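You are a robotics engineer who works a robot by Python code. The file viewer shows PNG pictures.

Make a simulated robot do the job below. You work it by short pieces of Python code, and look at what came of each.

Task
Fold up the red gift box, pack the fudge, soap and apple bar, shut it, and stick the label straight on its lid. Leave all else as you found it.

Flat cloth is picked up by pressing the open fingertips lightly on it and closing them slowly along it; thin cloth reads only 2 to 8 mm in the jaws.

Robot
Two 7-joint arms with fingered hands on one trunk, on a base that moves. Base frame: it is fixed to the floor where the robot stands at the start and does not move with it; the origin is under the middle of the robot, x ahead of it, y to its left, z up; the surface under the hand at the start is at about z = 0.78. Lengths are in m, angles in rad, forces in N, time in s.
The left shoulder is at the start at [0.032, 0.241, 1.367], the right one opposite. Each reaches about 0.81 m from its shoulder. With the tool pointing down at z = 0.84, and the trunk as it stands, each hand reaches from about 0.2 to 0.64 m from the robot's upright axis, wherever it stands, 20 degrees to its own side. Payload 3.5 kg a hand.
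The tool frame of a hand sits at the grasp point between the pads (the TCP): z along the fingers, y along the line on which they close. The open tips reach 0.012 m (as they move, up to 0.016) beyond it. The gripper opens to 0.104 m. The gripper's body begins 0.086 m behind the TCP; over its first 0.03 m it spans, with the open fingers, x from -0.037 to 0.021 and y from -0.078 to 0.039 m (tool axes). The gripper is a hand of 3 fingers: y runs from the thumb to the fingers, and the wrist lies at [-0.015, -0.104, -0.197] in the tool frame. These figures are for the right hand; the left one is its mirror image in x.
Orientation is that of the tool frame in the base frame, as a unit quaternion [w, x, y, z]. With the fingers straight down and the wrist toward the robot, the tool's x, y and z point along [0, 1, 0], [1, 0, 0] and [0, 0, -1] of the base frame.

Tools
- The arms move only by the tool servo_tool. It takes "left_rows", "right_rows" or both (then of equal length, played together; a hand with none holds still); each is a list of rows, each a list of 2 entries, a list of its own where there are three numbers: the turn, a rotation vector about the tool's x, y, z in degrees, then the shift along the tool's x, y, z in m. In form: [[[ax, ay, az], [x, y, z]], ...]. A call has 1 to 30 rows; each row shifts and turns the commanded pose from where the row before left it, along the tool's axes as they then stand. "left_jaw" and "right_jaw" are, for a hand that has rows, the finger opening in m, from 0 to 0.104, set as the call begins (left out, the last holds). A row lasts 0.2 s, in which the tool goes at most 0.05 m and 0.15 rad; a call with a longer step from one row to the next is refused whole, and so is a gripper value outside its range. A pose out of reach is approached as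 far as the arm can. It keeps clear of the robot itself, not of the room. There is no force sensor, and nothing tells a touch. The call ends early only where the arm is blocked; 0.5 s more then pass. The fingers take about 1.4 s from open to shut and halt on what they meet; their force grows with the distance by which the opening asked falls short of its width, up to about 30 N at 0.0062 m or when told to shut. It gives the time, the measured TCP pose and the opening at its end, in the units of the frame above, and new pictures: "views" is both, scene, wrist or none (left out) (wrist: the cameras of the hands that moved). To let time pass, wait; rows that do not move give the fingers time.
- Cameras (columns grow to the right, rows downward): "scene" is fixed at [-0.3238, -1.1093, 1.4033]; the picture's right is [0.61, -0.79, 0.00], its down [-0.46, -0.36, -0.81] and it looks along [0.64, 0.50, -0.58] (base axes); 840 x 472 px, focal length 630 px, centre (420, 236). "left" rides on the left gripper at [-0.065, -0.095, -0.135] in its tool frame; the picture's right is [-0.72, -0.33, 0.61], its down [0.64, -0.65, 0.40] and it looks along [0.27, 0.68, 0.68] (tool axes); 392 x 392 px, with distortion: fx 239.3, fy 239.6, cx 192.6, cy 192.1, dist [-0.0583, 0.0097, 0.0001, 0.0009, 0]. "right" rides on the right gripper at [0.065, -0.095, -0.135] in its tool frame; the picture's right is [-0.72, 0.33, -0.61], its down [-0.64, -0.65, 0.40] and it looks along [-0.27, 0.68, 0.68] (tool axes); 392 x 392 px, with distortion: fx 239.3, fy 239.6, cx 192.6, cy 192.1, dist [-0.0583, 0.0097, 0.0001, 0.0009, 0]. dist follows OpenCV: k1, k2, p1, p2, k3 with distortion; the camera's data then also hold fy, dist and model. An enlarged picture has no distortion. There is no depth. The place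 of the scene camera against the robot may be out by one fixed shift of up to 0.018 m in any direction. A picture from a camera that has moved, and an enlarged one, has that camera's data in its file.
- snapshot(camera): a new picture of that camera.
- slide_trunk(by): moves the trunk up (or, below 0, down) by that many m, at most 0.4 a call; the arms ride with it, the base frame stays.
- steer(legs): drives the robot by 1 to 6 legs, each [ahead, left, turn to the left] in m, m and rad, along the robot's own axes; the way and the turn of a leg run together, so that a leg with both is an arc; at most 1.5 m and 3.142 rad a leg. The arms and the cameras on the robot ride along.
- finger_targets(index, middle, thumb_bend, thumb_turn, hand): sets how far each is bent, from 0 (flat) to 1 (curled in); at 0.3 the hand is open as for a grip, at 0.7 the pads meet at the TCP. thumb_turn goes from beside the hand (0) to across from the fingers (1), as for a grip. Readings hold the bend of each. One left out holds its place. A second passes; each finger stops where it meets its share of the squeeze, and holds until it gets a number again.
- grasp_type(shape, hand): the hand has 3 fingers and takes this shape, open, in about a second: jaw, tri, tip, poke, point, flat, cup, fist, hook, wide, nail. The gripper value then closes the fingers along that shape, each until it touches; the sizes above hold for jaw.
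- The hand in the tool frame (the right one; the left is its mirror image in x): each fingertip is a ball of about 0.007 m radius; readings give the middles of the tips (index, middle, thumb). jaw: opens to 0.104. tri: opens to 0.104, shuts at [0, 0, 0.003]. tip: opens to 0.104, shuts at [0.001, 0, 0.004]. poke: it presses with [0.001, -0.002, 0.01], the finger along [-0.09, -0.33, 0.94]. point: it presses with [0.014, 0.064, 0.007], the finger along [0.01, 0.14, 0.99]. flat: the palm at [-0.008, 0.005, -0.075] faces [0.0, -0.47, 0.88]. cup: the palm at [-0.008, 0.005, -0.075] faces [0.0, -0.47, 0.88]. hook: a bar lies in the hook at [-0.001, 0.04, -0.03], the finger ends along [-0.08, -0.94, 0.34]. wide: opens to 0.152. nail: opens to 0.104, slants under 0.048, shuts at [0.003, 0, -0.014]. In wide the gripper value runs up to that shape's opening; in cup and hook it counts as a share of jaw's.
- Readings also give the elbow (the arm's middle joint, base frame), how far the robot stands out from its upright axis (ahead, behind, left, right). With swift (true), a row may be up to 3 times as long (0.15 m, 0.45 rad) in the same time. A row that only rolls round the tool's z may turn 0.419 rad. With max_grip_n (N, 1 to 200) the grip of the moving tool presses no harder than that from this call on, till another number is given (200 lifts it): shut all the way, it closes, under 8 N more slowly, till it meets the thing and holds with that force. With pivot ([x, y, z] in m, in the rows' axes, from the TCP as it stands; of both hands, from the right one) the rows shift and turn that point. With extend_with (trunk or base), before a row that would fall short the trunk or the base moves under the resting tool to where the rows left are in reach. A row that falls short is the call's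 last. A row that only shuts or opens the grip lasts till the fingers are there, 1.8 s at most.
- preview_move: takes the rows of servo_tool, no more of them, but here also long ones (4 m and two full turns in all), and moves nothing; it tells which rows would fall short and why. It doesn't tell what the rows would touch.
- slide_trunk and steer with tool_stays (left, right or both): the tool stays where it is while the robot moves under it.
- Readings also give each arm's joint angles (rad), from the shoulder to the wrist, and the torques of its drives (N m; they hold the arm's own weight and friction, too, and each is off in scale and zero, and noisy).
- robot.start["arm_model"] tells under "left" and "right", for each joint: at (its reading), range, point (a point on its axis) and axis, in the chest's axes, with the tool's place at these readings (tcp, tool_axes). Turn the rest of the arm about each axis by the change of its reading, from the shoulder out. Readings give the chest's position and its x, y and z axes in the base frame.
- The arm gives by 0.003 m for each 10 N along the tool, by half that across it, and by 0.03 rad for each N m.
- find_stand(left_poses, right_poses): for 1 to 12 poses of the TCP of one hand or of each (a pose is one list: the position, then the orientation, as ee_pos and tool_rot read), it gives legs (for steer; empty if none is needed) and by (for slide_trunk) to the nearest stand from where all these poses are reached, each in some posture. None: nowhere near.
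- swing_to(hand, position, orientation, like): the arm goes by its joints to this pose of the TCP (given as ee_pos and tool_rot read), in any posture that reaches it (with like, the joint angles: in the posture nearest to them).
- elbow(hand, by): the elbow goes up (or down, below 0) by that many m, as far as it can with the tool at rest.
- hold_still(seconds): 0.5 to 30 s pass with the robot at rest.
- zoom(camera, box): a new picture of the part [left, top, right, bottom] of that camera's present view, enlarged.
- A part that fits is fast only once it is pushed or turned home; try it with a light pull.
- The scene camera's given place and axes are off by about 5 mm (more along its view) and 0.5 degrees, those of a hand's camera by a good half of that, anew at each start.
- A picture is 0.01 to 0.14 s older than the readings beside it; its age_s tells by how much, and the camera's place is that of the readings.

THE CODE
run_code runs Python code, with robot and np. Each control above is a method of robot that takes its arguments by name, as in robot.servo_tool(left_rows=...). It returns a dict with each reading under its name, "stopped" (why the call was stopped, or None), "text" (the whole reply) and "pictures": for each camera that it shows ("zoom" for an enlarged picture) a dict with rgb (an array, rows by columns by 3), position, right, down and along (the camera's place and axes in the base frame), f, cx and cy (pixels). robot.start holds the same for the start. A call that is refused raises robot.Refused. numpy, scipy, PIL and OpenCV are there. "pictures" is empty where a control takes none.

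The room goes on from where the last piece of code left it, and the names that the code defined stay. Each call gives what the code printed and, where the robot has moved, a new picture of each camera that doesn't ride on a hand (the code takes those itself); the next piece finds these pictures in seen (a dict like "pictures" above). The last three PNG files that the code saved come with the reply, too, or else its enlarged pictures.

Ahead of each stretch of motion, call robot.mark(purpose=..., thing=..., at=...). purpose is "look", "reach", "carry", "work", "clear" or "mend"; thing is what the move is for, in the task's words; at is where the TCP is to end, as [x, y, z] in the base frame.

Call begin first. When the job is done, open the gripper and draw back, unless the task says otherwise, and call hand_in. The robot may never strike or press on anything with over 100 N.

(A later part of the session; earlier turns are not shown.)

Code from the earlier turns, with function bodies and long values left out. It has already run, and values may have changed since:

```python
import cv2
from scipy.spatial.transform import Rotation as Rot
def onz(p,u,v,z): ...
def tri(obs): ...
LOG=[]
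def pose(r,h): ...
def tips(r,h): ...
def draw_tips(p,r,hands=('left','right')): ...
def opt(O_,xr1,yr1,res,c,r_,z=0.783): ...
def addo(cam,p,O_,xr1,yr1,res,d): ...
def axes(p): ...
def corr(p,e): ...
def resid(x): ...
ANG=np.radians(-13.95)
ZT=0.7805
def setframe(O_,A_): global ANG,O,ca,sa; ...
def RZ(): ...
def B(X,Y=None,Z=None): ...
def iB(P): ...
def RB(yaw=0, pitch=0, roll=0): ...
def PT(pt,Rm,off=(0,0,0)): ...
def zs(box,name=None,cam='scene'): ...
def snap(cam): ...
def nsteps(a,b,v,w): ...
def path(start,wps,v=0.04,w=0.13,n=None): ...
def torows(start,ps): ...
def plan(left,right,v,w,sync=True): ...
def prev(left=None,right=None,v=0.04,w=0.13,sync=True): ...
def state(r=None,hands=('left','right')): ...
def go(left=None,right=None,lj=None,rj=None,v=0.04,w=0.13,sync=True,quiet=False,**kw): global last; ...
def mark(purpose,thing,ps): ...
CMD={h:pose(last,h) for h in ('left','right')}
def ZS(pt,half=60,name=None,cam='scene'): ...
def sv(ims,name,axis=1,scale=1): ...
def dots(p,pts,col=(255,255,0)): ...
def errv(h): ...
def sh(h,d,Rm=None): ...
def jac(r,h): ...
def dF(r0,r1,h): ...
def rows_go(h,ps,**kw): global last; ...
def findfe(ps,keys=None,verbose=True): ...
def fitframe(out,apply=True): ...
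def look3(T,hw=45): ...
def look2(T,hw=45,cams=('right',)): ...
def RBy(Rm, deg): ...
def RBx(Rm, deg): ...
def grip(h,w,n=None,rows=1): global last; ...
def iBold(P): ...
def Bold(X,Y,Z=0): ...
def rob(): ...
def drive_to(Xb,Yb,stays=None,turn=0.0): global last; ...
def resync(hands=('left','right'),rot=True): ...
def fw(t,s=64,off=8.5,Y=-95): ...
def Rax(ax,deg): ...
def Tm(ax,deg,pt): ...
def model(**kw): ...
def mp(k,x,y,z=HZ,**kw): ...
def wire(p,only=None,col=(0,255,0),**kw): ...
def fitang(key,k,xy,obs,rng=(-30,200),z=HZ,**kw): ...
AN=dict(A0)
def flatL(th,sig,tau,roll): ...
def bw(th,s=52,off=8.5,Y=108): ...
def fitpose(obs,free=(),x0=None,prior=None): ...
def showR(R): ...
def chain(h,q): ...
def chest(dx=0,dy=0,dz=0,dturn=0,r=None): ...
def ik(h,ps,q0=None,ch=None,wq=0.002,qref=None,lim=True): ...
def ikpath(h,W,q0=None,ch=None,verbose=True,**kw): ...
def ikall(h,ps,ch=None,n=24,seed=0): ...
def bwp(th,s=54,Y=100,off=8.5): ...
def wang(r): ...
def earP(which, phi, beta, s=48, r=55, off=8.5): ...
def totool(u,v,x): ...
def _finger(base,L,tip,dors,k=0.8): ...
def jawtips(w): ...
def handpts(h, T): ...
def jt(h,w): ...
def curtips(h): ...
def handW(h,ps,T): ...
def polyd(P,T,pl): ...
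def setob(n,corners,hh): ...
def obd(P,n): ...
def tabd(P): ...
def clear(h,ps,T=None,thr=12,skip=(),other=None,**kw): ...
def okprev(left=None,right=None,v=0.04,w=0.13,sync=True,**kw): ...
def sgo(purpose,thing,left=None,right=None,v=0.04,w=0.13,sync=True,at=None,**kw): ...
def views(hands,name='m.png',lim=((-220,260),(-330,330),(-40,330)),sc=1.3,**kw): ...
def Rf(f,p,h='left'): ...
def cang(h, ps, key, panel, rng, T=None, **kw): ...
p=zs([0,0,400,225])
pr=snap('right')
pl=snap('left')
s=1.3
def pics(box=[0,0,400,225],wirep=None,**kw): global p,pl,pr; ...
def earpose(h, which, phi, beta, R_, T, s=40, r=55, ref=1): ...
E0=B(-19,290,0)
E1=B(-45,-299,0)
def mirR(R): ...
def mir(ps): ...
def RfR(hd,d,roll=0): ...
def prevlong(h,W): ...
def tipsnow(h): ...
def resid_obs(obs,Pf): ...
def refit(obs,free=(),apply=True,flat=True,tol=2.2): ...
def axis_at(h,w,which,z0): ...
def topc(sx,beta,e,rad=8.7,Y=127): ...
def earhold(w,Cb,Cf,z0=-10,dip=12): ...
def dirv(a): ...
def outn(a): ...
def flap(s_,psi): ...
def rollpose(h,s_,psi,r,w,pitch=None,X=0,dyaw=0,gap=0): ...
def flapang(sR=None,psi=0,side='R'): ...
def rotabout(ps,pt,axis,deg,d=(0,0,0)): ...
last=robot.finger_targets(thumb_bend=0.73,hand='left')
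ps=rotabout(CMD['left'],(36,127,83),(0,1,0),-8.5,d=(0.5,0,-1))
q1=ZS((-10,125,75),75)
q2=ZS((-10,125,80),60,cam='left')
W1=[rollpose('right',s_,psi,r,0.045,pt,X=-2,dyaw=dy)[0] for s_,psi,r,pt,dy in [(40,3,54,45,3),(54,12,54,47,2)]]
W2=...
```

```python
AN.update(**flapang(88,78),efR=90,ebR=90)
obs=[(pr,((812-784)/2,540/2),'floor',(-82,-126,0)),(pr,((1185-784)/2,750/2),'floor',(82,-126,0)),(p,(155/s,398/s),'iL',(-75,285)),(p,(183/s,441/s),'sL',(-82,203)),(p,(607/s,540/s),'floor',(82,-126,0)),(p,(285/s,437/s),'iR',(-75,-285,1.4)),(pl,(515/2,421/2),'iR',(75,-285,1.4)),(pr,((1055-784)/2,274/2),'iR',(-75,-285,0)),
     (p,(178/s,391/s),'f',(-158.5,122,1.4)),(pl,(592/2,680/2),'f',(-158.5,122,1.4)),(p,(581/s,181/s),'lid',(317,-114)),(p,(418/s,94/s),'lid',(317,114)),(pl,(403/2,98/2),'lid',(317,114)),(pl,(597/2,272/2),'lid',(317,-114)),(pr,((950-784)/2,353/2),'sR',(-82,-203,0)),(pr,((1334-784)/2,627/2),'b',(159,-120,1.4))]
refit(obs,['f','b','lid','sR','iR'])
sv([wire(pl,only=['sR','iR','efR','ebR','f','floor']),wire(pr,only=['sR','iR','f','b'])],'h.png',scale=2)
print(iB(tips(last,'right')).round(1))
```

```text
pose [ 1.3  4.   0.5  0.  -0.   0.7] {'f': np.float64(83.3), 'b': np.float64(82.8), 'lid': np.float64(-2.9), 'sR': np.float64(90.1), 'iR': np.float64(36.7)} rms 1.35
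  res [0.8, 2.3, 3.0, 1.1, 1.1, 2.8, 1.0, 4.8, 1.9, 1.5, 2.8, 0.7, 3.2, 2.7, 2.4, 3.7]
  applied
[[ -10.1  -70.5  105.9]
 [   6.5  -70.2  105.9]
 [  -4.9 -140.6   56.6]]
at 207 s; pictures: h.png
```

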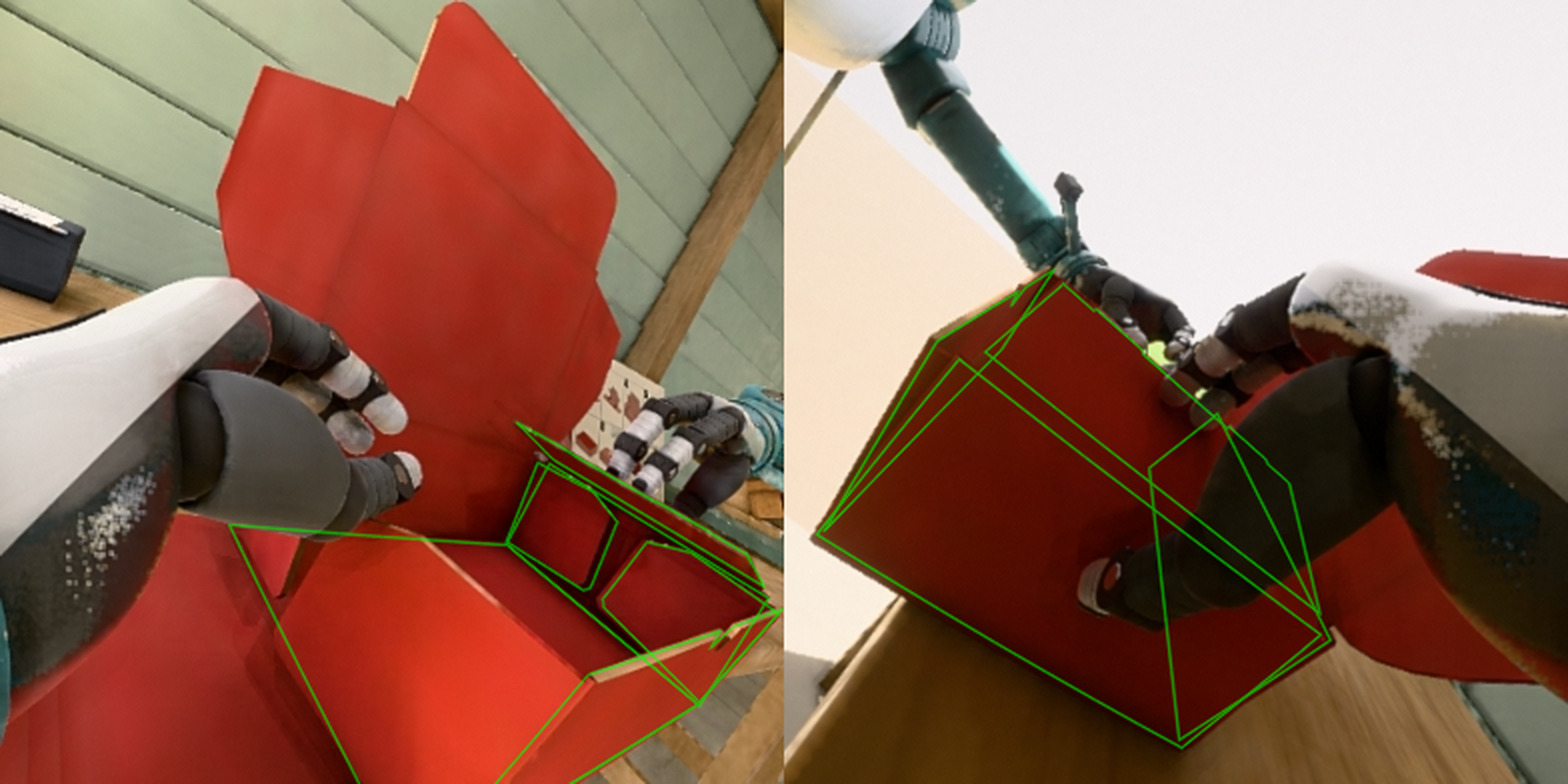

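```python
WA=[rollpose('right',89,psi,r,0.058,pt,X=-2)[0] for psi,r,pt in [(100,54,23),(122,54,14)]]
WB=[rollpose('right',89,psi,r,0.032,pt,X=-2)[0] for psi,r,pt in [(152,52,5)]]
for ps,w_ in zip(WA+WB,(.058,.058,.032)): print(iB(ps[0]).round(0),iB(ps[0]+ps[1]@jt('right',w_)[2]/1000).round(0))
okprev(right=WA+WB,v=0.012,w=0.1)
go(right=WA,rj=0.058,v=0.012,w=0.1,quiet=True,max_grip_n=20)
go(right=WB,rj=0.032,v=0.01,w=0.08); state(hands=('left',))
pics([0,0,400,225],wirep=['floor','sR','iR'],**flapang(89,152))
```

```text
[  -2. -101.   73.] [  -2. -134.   56.]
[  -2. -106.   57.] [  -2. -141.   45.]
[  -2. -111.   41.] [  -2. -134.   36.]
6 rows: every row is in reach
t 208.8 stopped None
  right tcp [  -1.9 -111.    41.4] err [ 0.1 -0.4 -0. ] rot err [-0.5  0.1  0.3] w 0.0466 elbow [-237. -362.  203.]
    tips box [[-8.0, -78.4, 40.2], [9.1, -76.9, 40.5], [-1.7, -136.8, 35.9]] tool [[6.3, 32.3, 4.3], [-10.8, 33.9, 4.1], [-0.3, -26.2, 3.0]]
    q [0.609, 0.522, -0.649, 1.651, 1.332, -1.346, -1.042] tau [8.42, 2.63, 3.34, 3.91, 0.1, 0.08, 0.16]
t 208.8 stopped None
  left tcp [ -5.9 113.5  76.3] err [-1.5 -0.9  2.3] rot err [ 0.  -0.3 -0.1] w 0.0142 elbow [-377.  331.  135.]
    tips box [[20.0, 107.4, 91.7], [29.0, 112.1, 76.2], [-3.9, 112.0, 78.1]] tool [[-6.2, 29.8, 4.3], [12.1, 32.6, 3.1], [-1.2, 2.6, 1.2]]
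    q [-0.103, 0.209, 0.0, 1.63, 2.0, -0.874, -0.681] tau [2.3, 1.79, 0.73, 3.74, 0.44, -0.27, -0.09]
at 209 s; pictures: scene, s.png, h.png
```

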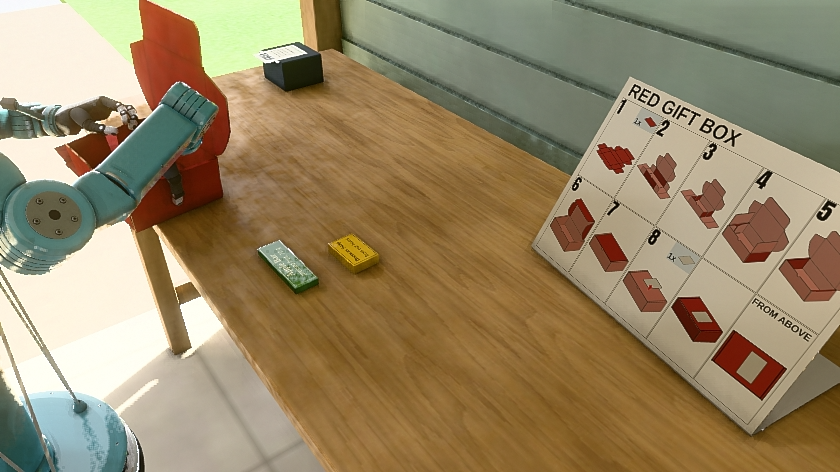

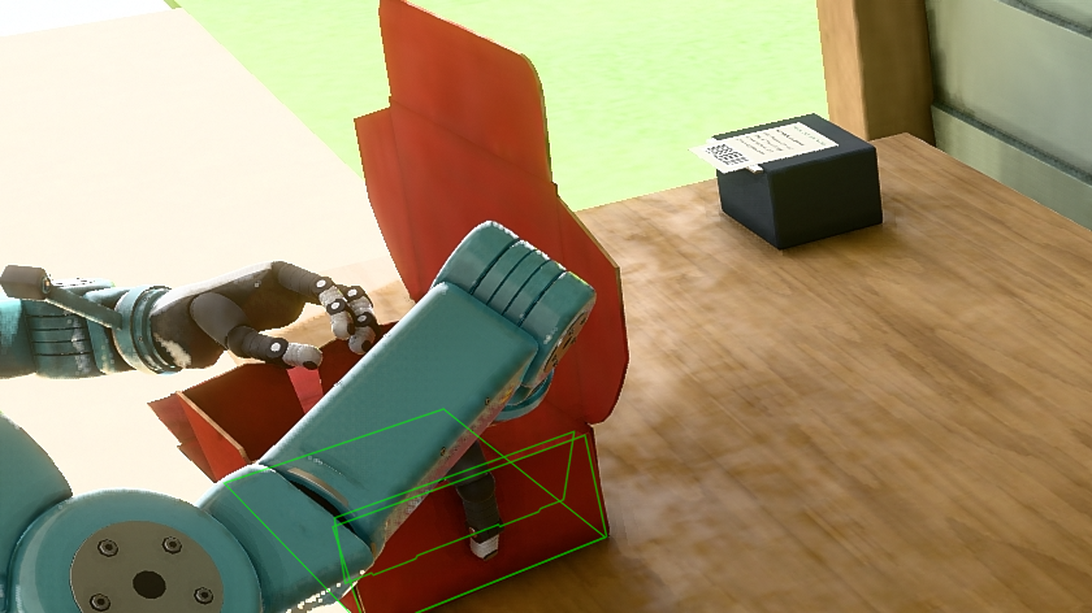

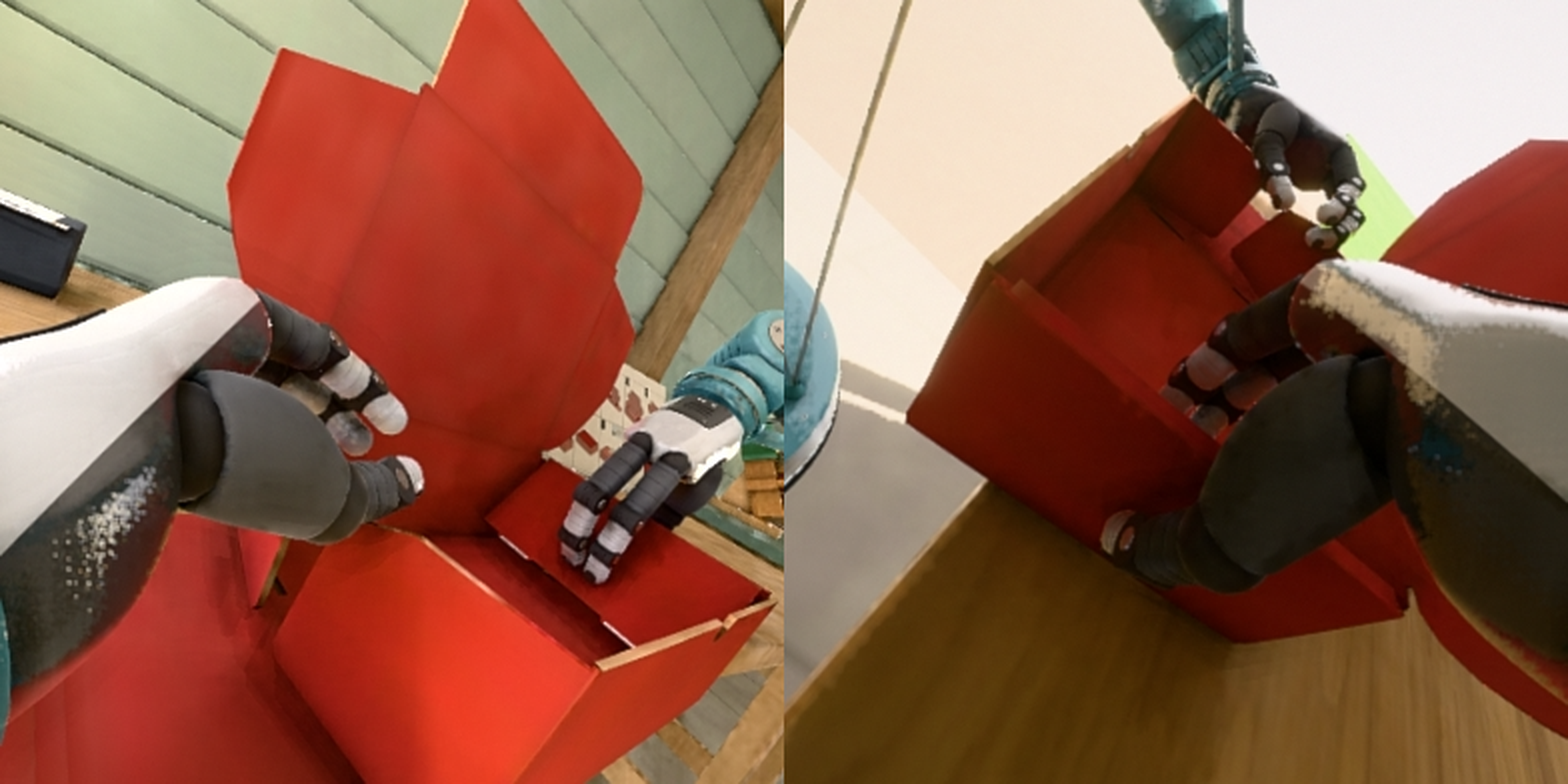

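```python
WC=[(B(-2,-117,36),RB(90,3,0)),(B(-2,-121.5,32),RB(90,1,0))]
go(right=WC,rj=0.0,v=0.004,w=0.05,max_grip_n=25)
print(last['text'][:200])
grip('right',0.0,25); state(); print([l for l in last['text'].split('\n') if 'click' in l.lower()])
pics([0,0,400,225],wirep=['floor','sR','iR'],**flapang(90,180))
```

```text
t 210.5 stopped None
  right tcp [  -2.9 -121.6   33. ] err [-0.9 -0.1  1. ] rot err [-0.5  0.1  0.3] w 0.0271 elbow [-231. -363.  205.]
    tips box [[-9.1, -101.4, 30.9], [8.2, -100.7, 29.8], [-3.3, -135.5, 31.4]] tool [[6.3, 20.1, 2.6], [-11.0, 20.9, 3.7], [0.3, -13.9, 1.2]]
    q [0.623, 0.529, -0.681, 1.655, 1.276, -1.361, -1.011] tau [7.99, 2.34, 3.02, 3.53, -0.16, -0.08, 0.08]
t: 210.5
left_ee_pos: [0.1892, 0.0303, 0.857]
left_tool_rot: [0.502, 0.662, 0.396, -0.391]
left_grip_width: 0.0144
left_shape: fingers
left_bend: [0.52, 0.5, 0.76, 1.0]
left_fingertips: [[-0.0062, 0.0
grip right 0.0237 None t 211.2
t 211.2 stopped None
  left tcp [ -6.6 114.1  76.5] err [-2.3 -0.3  2.5] rot err [ 0.1 -0.5 -0.1] w 0.0144 elbow [-377.  331.  135.]
    tips box [[19.2, 107.9, 91.9], [28.2, 112.6, 76.4], [-6.2, 112.4, 78.1]] tool [[-6.2, 29.8, 4.3], [12.1, 32.6, 3.1], [-1.6, 1.0, 1.4]]
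    q [-0.103, 0.209, 0.0, 1.63, 2.0, -0.874, -0.682] tau [2.27, 2.68, 0.7, 3.91, 0.36, -0.29, -0.01]
  right tcp [  -2.9 -121.3   33.3] err [-0.9  0.2  1.3] rot err [-0.5  0.1  0.3] w 0.0237 elbow [-231. -363.  205.]
    tips box [[-8.9, -103.5, 30.4], [8.5, -101.9, 30.7], [-3.3, -135.2, 31.7]] tool [[6.0, 17.7, 3.4], [-11.3, 19.4, 3.1], [0.3, -13.9, 1.2]]
    q [0.623, 0.529, -0.679, 1.655, 1.278, -1.361, -1.012] tau [7.91, 2.63, 2.69, 3.43, -0.21, -0.08, 0.07]
[]
at 212 s; pictures: scene, s.png, h.png
```

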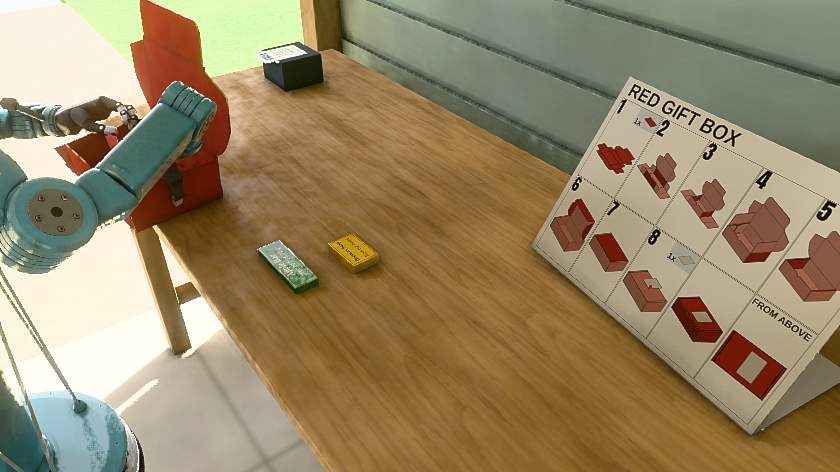

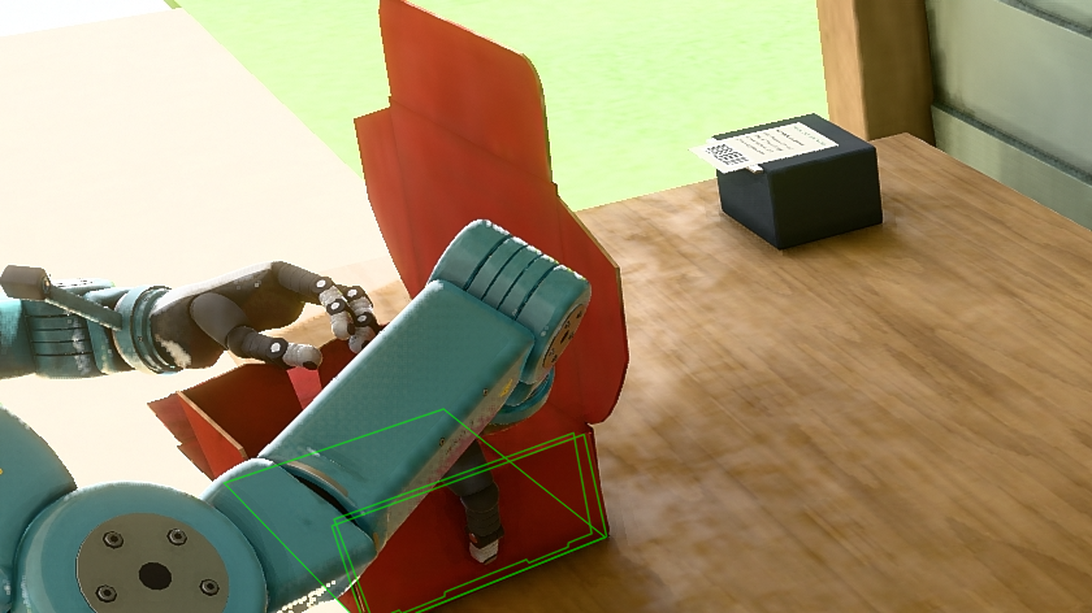

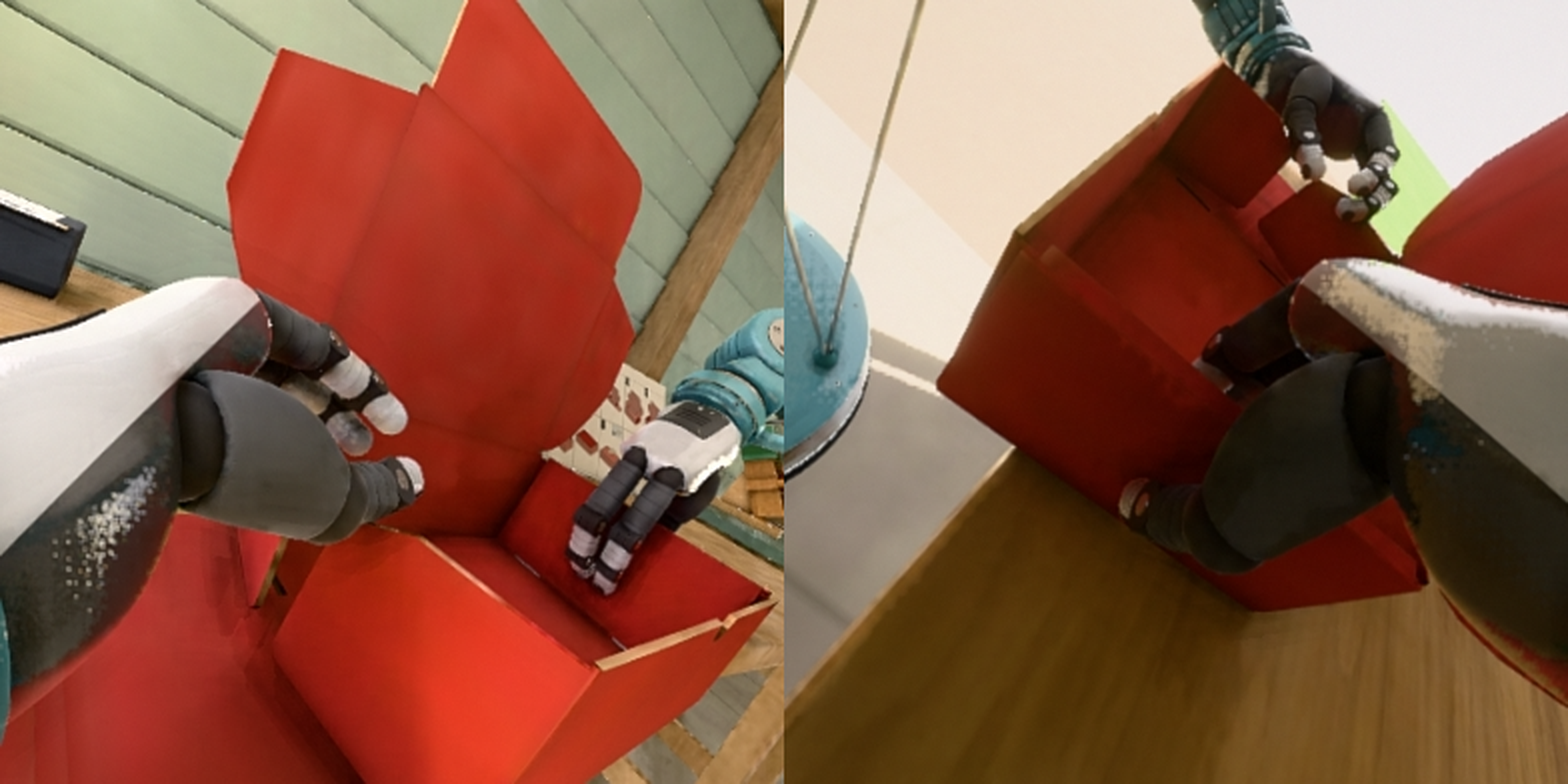

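```python
last=robot.hold_still(seconds=0.5); LOG.append(last); state(hands=('right',)); print(last['right_bend'])
q1=ZS((0,-112,25),100,cam='left'); q2=ZS((-40,-120,60),70,cam='right')
sv([q1['rgb'],q2['rgb']],'c.png',scale=2)
print([ (r_['t'],[l for l in r_['text'].split('\n') if ':' not in l or 'click' in l.lower() or 'hear' in l.lower()]) for r_ in LOG[-4:]])
```

```text
t 212.5 stopped None
  right tcp [  -4.  -121.4   32.5] err [-2.   0.1  0.5] rot err [-0.5  0.1  0.3] w 0.0135 elbow [-232. -363.  205.]
    tips box [[-8.0, -110.4, 31.5], [7.4, -109.7, 30.7], [-3.9, -127.8, 31.5]] tool [[4.0, 11.0, 1.3], [-11.4, 11.7, 2.1], [-0.2, -6.4, 0.8]]
    q [0.621, 0.529, -0.681, 1.651, 1.274, -1.36, -1.012] tau [9.09, 1.49, 3.38, 4.18, 0.18, 0.39, 0.07]
[0.69, 0.67, 0.66, 1.0]
[(208.8, []), (210.5, []), (211.2, []), (212.5, [])]
at 213 s; pictures: scene, c.png
```

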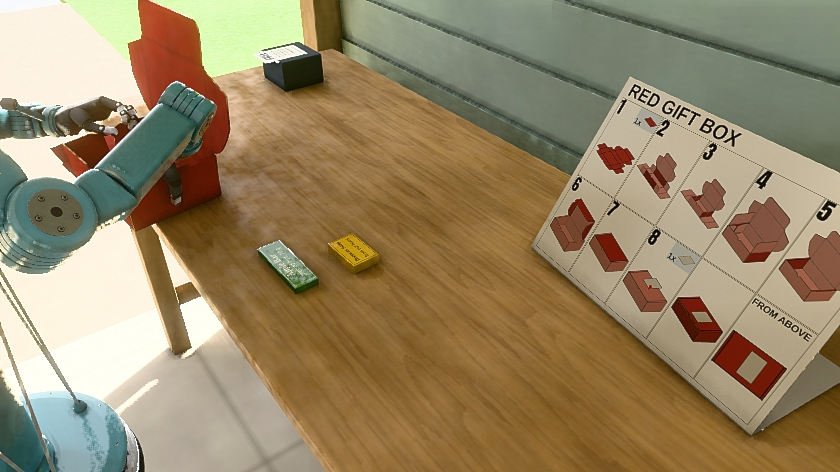

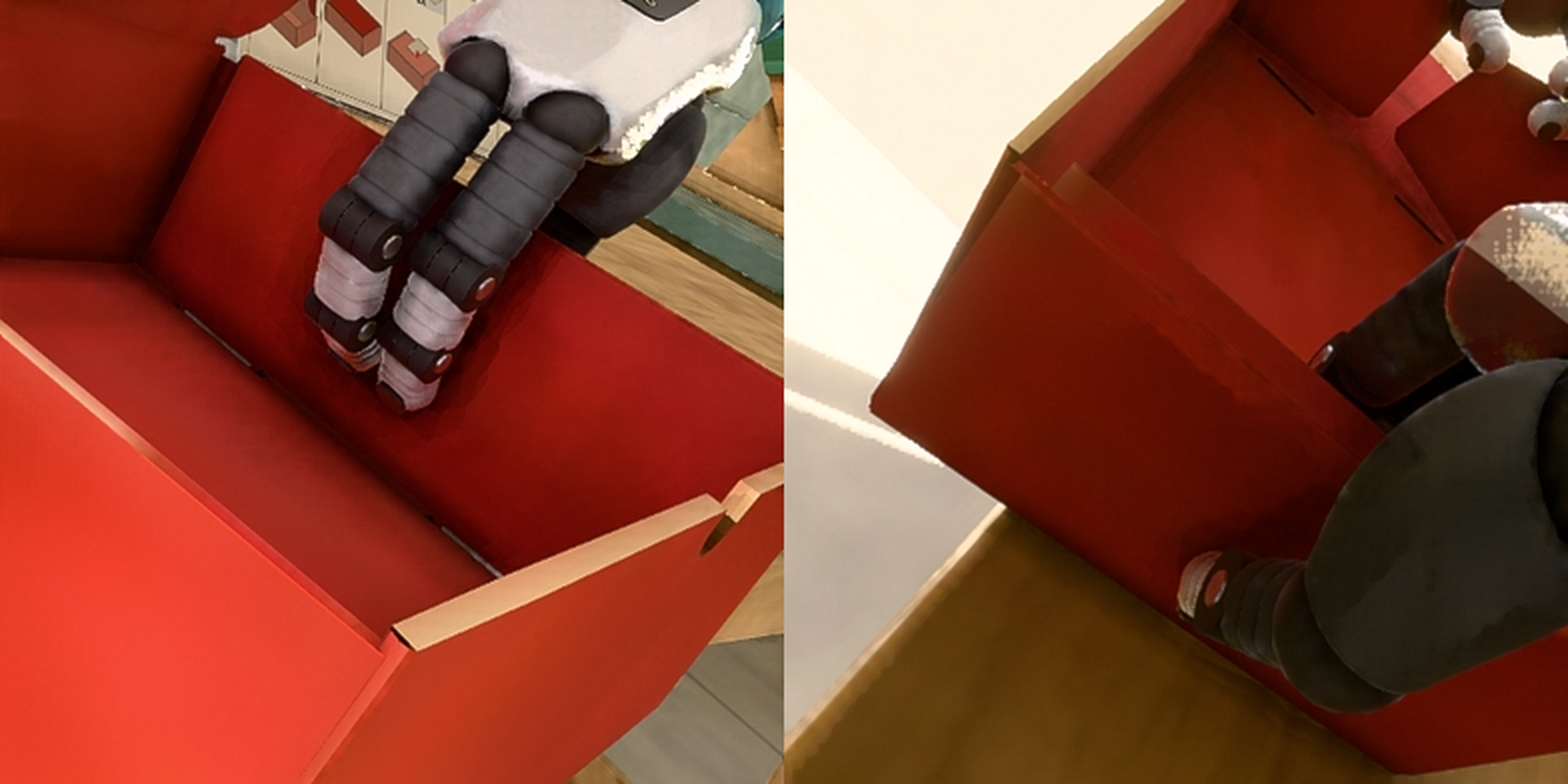

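```python
r0=last
go(right=[sh('right',[0,0,-5])],v=0.002); print(last['right_bend'],dF(r0,last,'right'))
print([l for l in last['text'].split('\n') if 'click' in l.lower()])
q1=ZS((43,-112,5),40,cam='left'); q2=ZS((-43,-112,5),40,cam='left'); q3=ZS((-60,-120,72),35,cam='right')
sv([q1['rgb'],q2['rgb'],q3['rgb']],'c.png',scale=1.35)
```

```text
t 213.4 stopped None
  right tcp [  -4.  -120.7   31.6] err [-2.   0.8  4.6] rot err [-0.5 -0.1  0.3] w 0.0142 elbow [-235. -363.  206.]
    tips box [[-7.9, -109.6, 30.6], [7.4, -109.1, 30.6], [-3.4, -127.7, 30.9]] tool [[4.0, 11.0, 1.3], [-11.3, 11.6, 1.3], [-0.6, -7.0, 0.5]]
    q [0.618, 0.529, -0.681, 1.651, 1.274, -1.356, -1.018] tau [5.55, 2.29, 1.18, 2.66, -0.28, 0.02, 0.06]
[0.69, 0.68, 0.66, 1.0] [ 0.9 -1.1  7.8]
[]
at 213 s; pictures: scene, c.png
```

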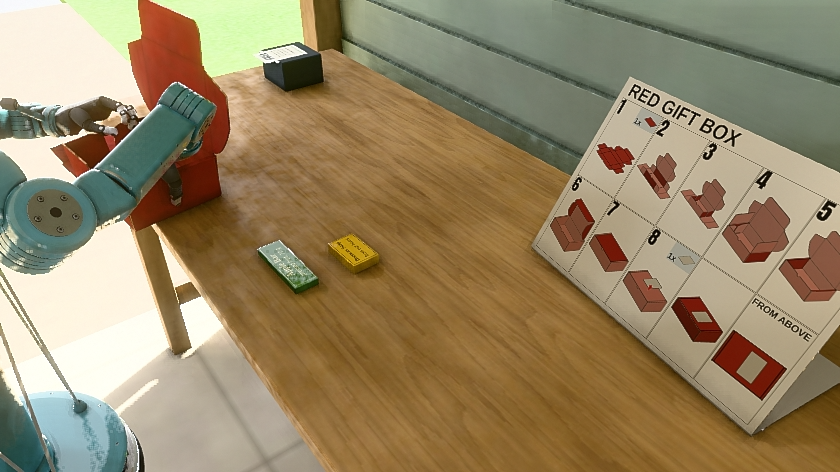

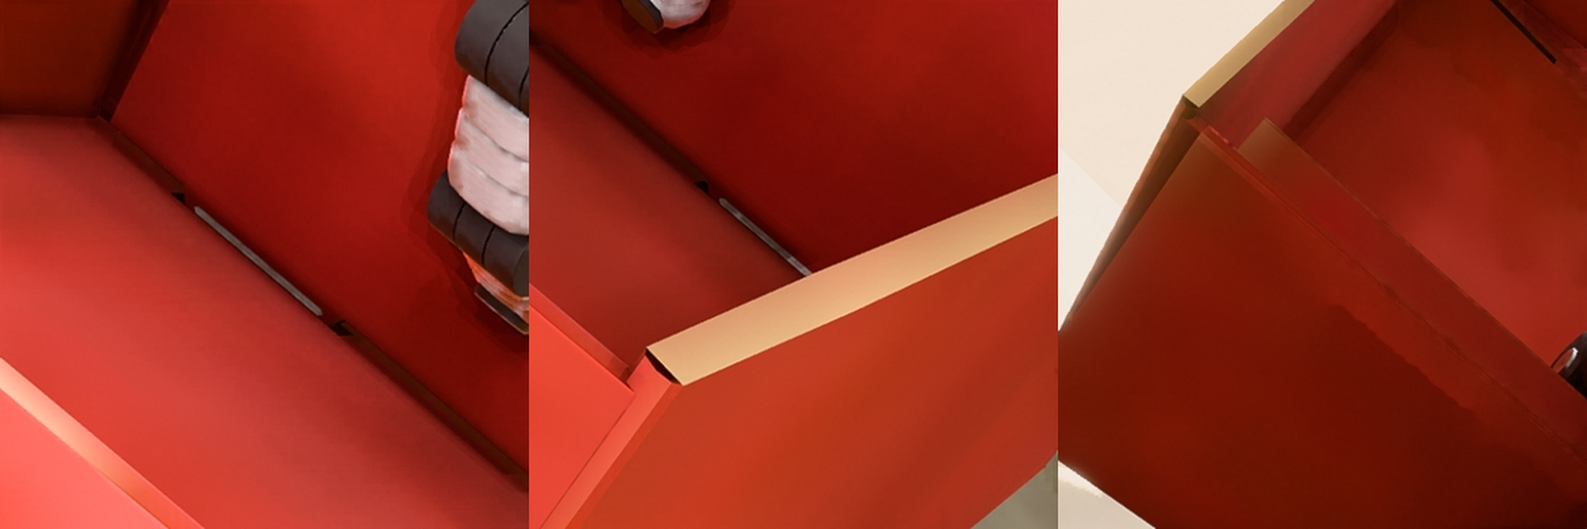

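```python
pics([0,0,400,225])
AN.update(sR=90,mR=72,iR=108,f=86,b=86)
q3=ZS((-60,-120,45),75,cam='right')
sv([wire(pl,only=['sR','iR','f','floor','b']),wire(pr,only=['sR','mR','f','b','floor'])],'h.png',scale=2)
```

```text
at 213 s; pictures: s.png, h.png
```

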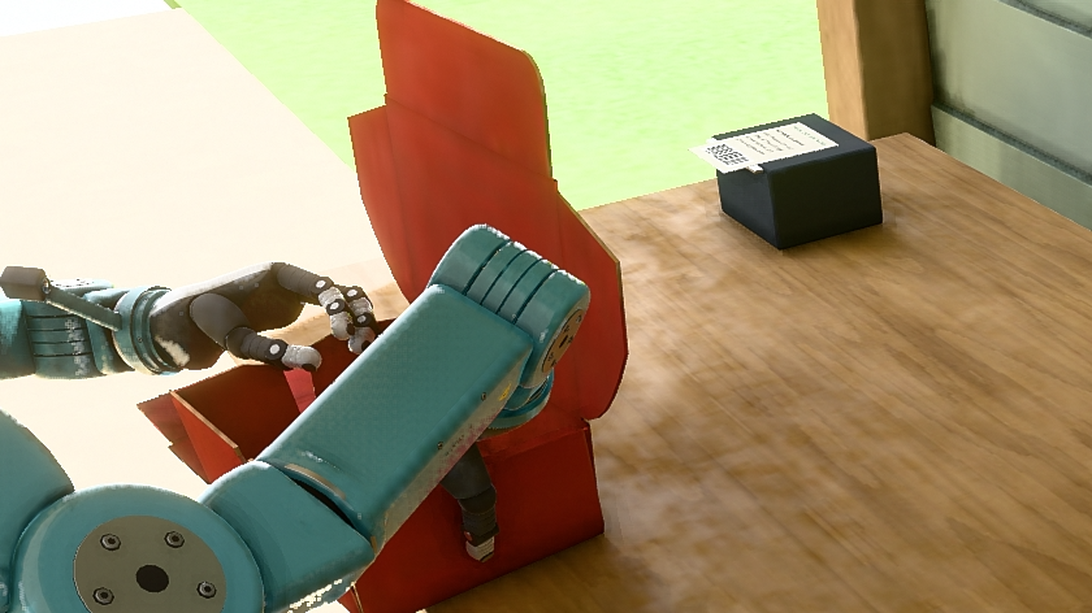

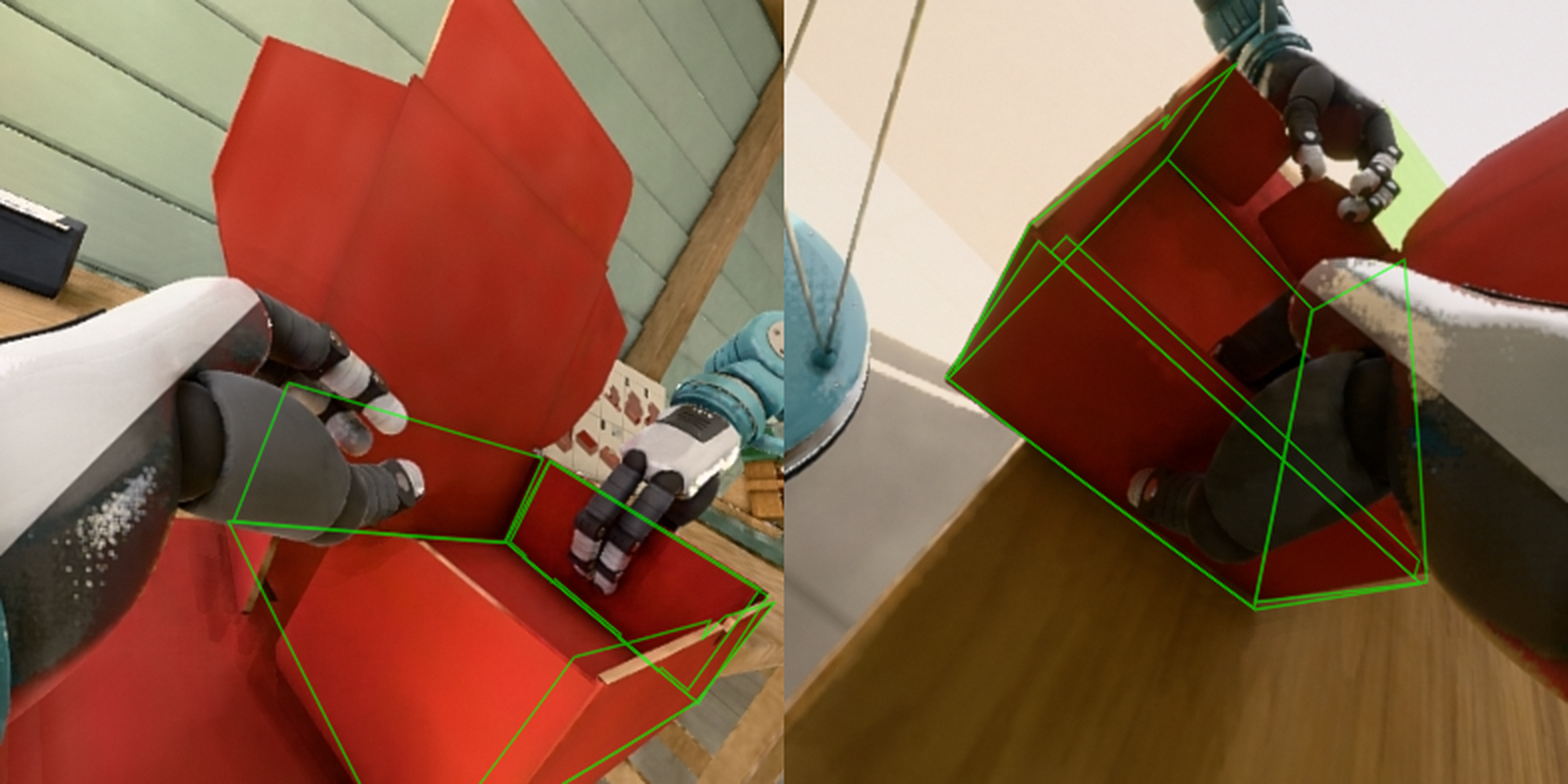

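```python
obs=[(pr,((946-784)/2,378/2),'floor',(-82,-126,0)),(pr,((1255-784)/2,608/2),'floor',(82,-126,0)),(p,(138/s,406/s),'iL',(-75,285)),(p,(168/s,447/s),'sL',(-82,203)),(p,(604/s,533/s),'floor',(82,-126,0)),
     (p,(171/s,391/s),'f',(-158.5,122,1.4)),(pl,(602/2,682/2),'f',(-158.5,122,1.4)),(p,(557/s,179/s),'lid',(317,-114)),(p,(388/s,94/s),'lid',(317,114)),(pl,(414/2,76/2),'lid',(317,114)),(pl,(608/2,266/2),'lid',(317,-114)),(pl,(773/2,599/2),'f',(-158.5,-122,1.4)),(pr,((1028-784)/2,223/2),'f',(-158.5,-122,1.4)),(pr,((1229-784)/2,57/2),'f',(-158.5,122,1.4))]
refit(obs,['f','b','lid'])
print(iB(tips(last,'right')).round(1),iB(tips(last,'left')).round(1),iB(E0).round(0),iB(E1).round(0),rob(),showR(CMD['right'][1]),iB(CMD['right'][0]).round(1))
print(iB(onz(pr,(1025-784)/2,442/2,ZT)).round(0))
TRc=curtips('right')
for roll in (-22,-28,-34):
    for z in (32,26,20): print(roll,z,clear('right',(B(-2,-121.8,z),RB(90,2,roll)),TRc,thr=6))
```

```text
pose [-2.9  2.8  0.5 -0.  -0.   1.8] {'f': np.float64(86.1), 'b': np.float64(84.2), 'lid': np.float64(-0.5)} rms 1.15
  res [1.1, 3.3, 1.2, 1.2, 1.1, 0.6, 0.9, 2.6, 1.9, 3.6, 3.9, 0.6, 1.3, 1.9]
  applied
[[  -8.6 -112.2   30.6]
 [   6.7 -112.2   30.6]
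 [  -4.7 -130.4   30.9]] [[ 25.3 104.3  91.8]
 [ 34.7 108.2  76.6]
 [ -1.  110.5  76.6]] [  1. 287.   0.] [ -69. -299.    0.] (array([-412.,   36.]), np.float64(-5.6)) x[-1.    0.03  0.  ] y[0.03 1.   0.02] z[ 0.    0.02 -1.  ] [  -3.1 -124.2   27. ]
[ -46. -127.    0.]
-22 32 {'efR': 't3 -0', 'ebR': 't3 2', 'sR': 't3 -5', 'iR': 'i3 -1'}
-22 26 {'efR': 't3 -1', 'ebR': 't3 1', 'sR': 't3 -5', 'iR': 'i3 -1'}
-22 20 {'efR': 't3 -1', 'ebR': 't3 1', 'sR': 't3 -5', 'iR': 'i3 -1'}
-28 32 {'efR': 't3 -0', 'ebR': 't3 2', 'sR': 't3 -5', 'iR': 'i3 -1'}
-28 26 {'efR': 't3 -1', 'ebR': 't3 1', 'sR': 't3 -5', 'iR': 'i3 -1'}
-28 20 {'efR': 't3 -1', 'ebR': 't3 1', 'sR': 't3 -5', 'mR': 'palm 4', 'iR': 'i3 -1'}
-34 32 {'efR': 't3 -0', 'ebR': 't3 2', 'sR': 't3 -5', 'iR': 'i3 -1'}
-34 26 {'efR': 't3 -1', 'ebR': 't3 1', 'sR': 't3 -5', 'mR': 'palm 4', 'iR': 'i3 -1'}
-34 20 {'efR': 't3 -1', 'ebR': 't3 1', 'sR': 't3 -5', 'mR': 'palm -1', 'iR': 'i3 -1'}
at 213 s; pictures: none, as the robot has not moved
```

```python
piv=np.array([15,115,0.]); a=4.5; Rz_=Rot.from_euler('z',a,degrees=True)
org=piv+Rz_.apply(-piv); setframe(B(org)[:2],ANG+np.radians(a))
Rp=RB(90,2,-34)
Wp=[(B(-2,-122.5,30.5),Rp)]
ikpath('right',Wp+[(B(-2,-122.5,14),Rp)]); print(clear('right',(B(-2,-122.5,20),Rp),TRc,thr=25,other=(CMD['left'],None)))
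sgo('work','right side wall of the red gift box',right=Wp,v=0.01,w=0.1,max_grip_n=12,at=(B(-2,-122.5,20),))
r0=last
go(right=[(B(-2,-122.5,19),Rp)],v=0.004); print(dF(r0,last,'right'))
print([l for l in last['text'].split('\n') if 'click' in l.lower()])
pics([0,0,400,225])
q1=ZS((43,-112,5),40,cam='left'); q2=ZS((-43,-112,5),40,cam='left'); q3=ZS((-50,-120,82),45,cam='left')
sv([q1['rgb'],q2['rgb'],q3['rgb']],'c.png',scale=1.35)
```

```text
q [ 0.37  0.65 -0.63  1.89  1.1  -0.9  -1.4 ] e 0.0 elbow [-349. -357.  194.] wrist [ -98. -234.  199.]
 q [ 0.36  0.63 -0.65  1.84  1.11 -0.87 -1.44] e 0.0 elbow [-351. -353.  190.] wrist [ -98. -234.  183.]
{'floor': 'i3 7', 'f': 'palm 17', 'efR': 't3 -0', 'ebR': 't3 1', 'sR': 't3 -4', 'mR': 'palm -1', 'iR': 'i3 -1', 'table': 'i3 10'}
7 rows: every row is in reach
t 215.4 stopped None
  right tcp [  -3.7 -121.4   30. ] err [-1.7  1.1 -0.5] rot err [ 0.  -0.   0.5] w 0.0134 elbow [-347. -359.  197.]
    tips box [[-7.9, -110.6, 24.7], [5.8, -109.7, 34.9], [-2.3, -130.7, 29.3]] tool [[6.5, 10.6, 2.4], [-10.5, 11.7, 1.6], [-0.8, -9.4, 1.0]]
    q [0.36, 0.653, -0.632, 1.899, 1.098, -0.892, -1.389] tau [6.96, 3.11, 3.01, 4.34, 0.01, 0.29, 0.17]
t 216.2 stopped None
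  right tcp [  -2.8 -122.    22.8] err [-0.8  0.5  3.8] rot err [-0.1 -0.5  0.5] w 0.0135 elbow [-353. -359.  191.]
    tips box [[-5.0, -110.4, 18.9], [6.4, -111.0, 28.8], [-0.7, -131.3, 22.5]] tool [[4.1, 11.5, 2.4], [-10.9, 11.1, 0.7], [-1.7, -9.3, 1.1]]
    q [0.351, 0.649, -0.637, 1.88, 1.101, -0.867, -1.412] tau [3.14, 3.76, 1.24, 1.56, -0.18, -0.53, 0.21]
[-0.8 -1.1  8.3]
[]
at 216 s; pictures: scene, s.png, h.png, c.png
```

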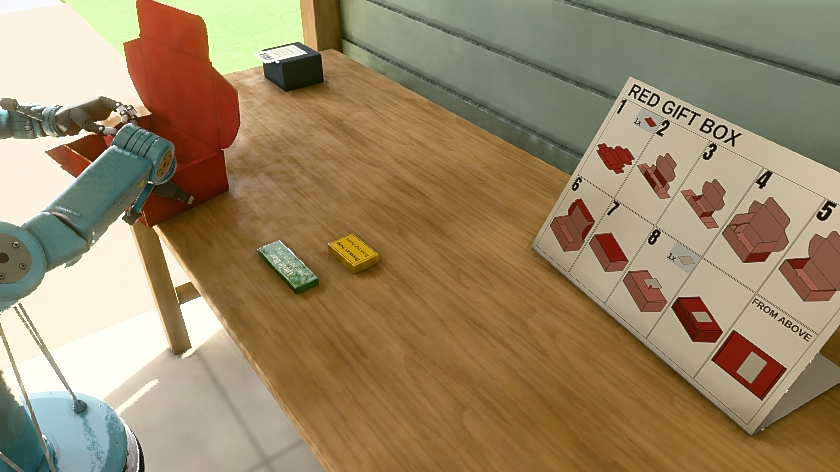

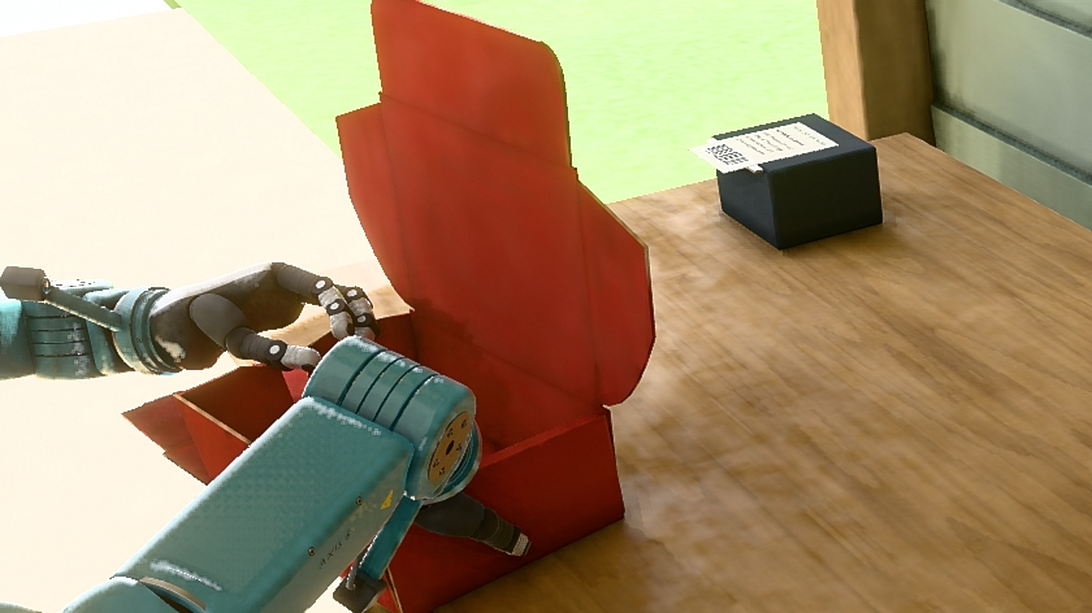

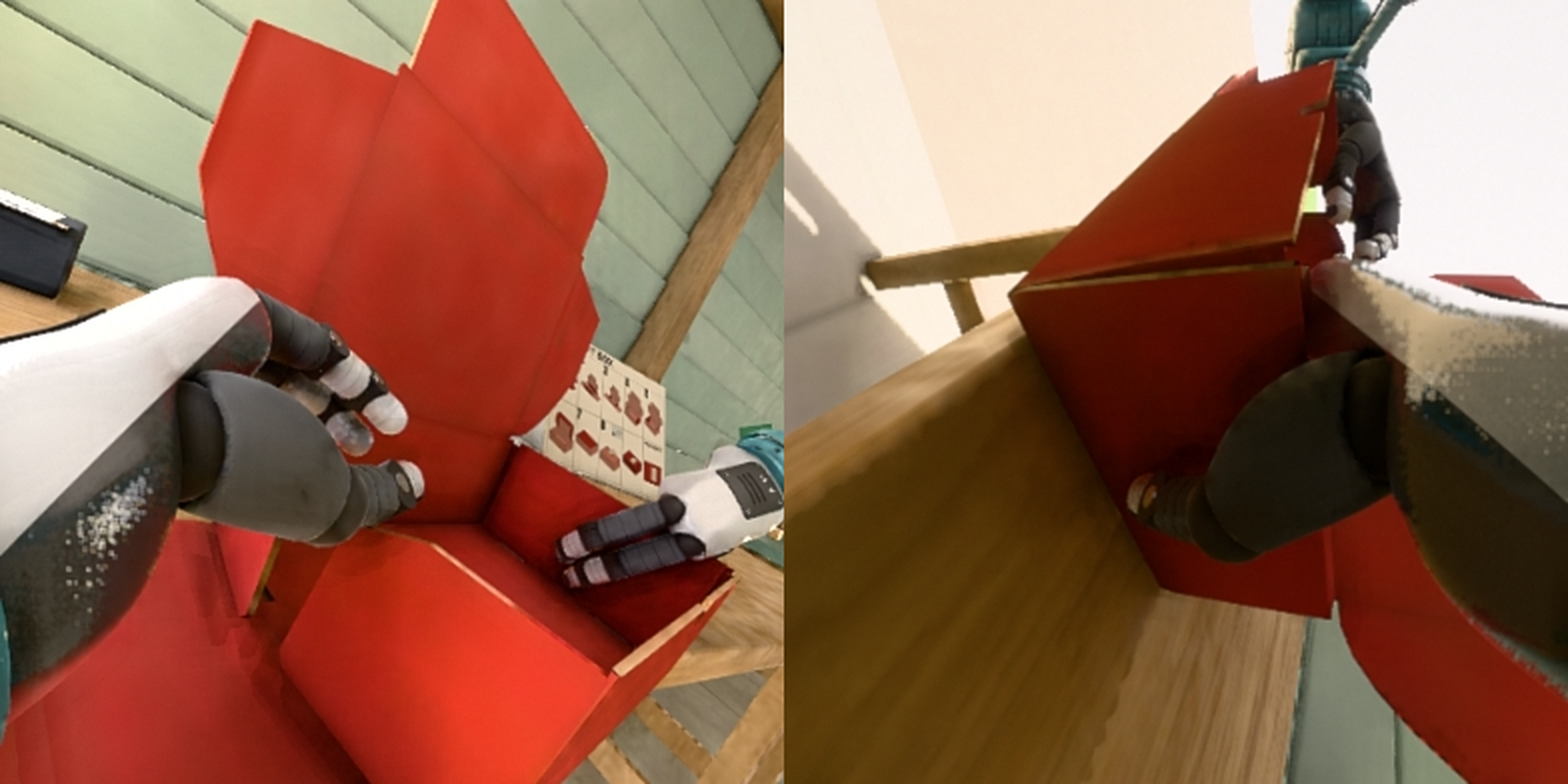

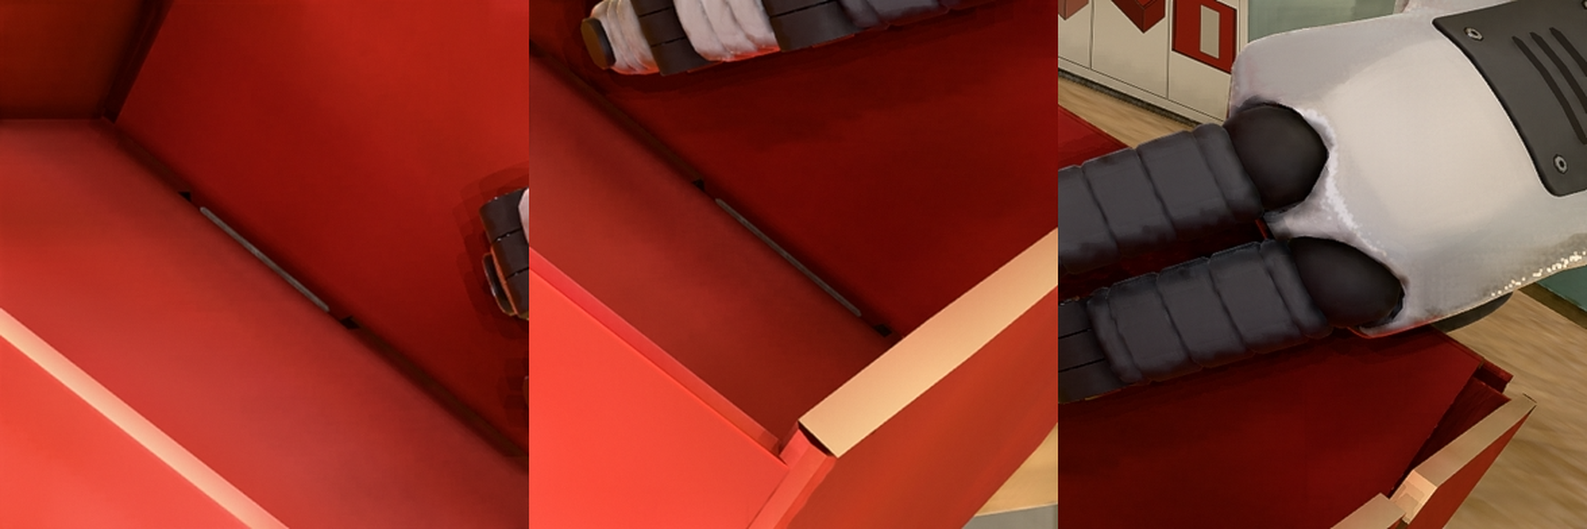

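```python
go(right=[(B(-2,-122.5,12.5),Rp)],v=0.003); print(dF(r0,last,'right'))
print([l for l in last['text'].split('\n') if 'click' in l.lower()])
q1=ZS((43,-112,5),40,cam='left'); q2=ZS((-43,-112,5),40,cam='left'); q3=ZS((-60,-125,82),30,cam='right')
sv([q1['rgb'],q2['rgb'],q3['rgb']],'c.png',scale=1.35)
```

```text
t 217.1 stopped None
  right tcp [  -3.  -122.4   20.8] err [-1.   0.1  8.3] rot err [-0.1 -0.3  0.6] w 0.0124 elbow [-353. -354.  191.]
    tips box [[-6.0, -111.9, 16.5], [6.3, -111.4, 26.8], [-1.5, -131.4, 19.9]] tool [[5.0, 10.4, 2.2], [-10.9, 11.1, 0.7], [-0.8, -9.0, 1.3]]
    q [0.351, 0.644, -0.641, 1.868, 1.103, -0.862, -1.421] tau [2.21, 3.5, -0.44, -0.07, -0.59, -1.12, 0.16]
[-2.5 -2.1 14.7]
[]
at 217 s; pictures: scene, c.png
```

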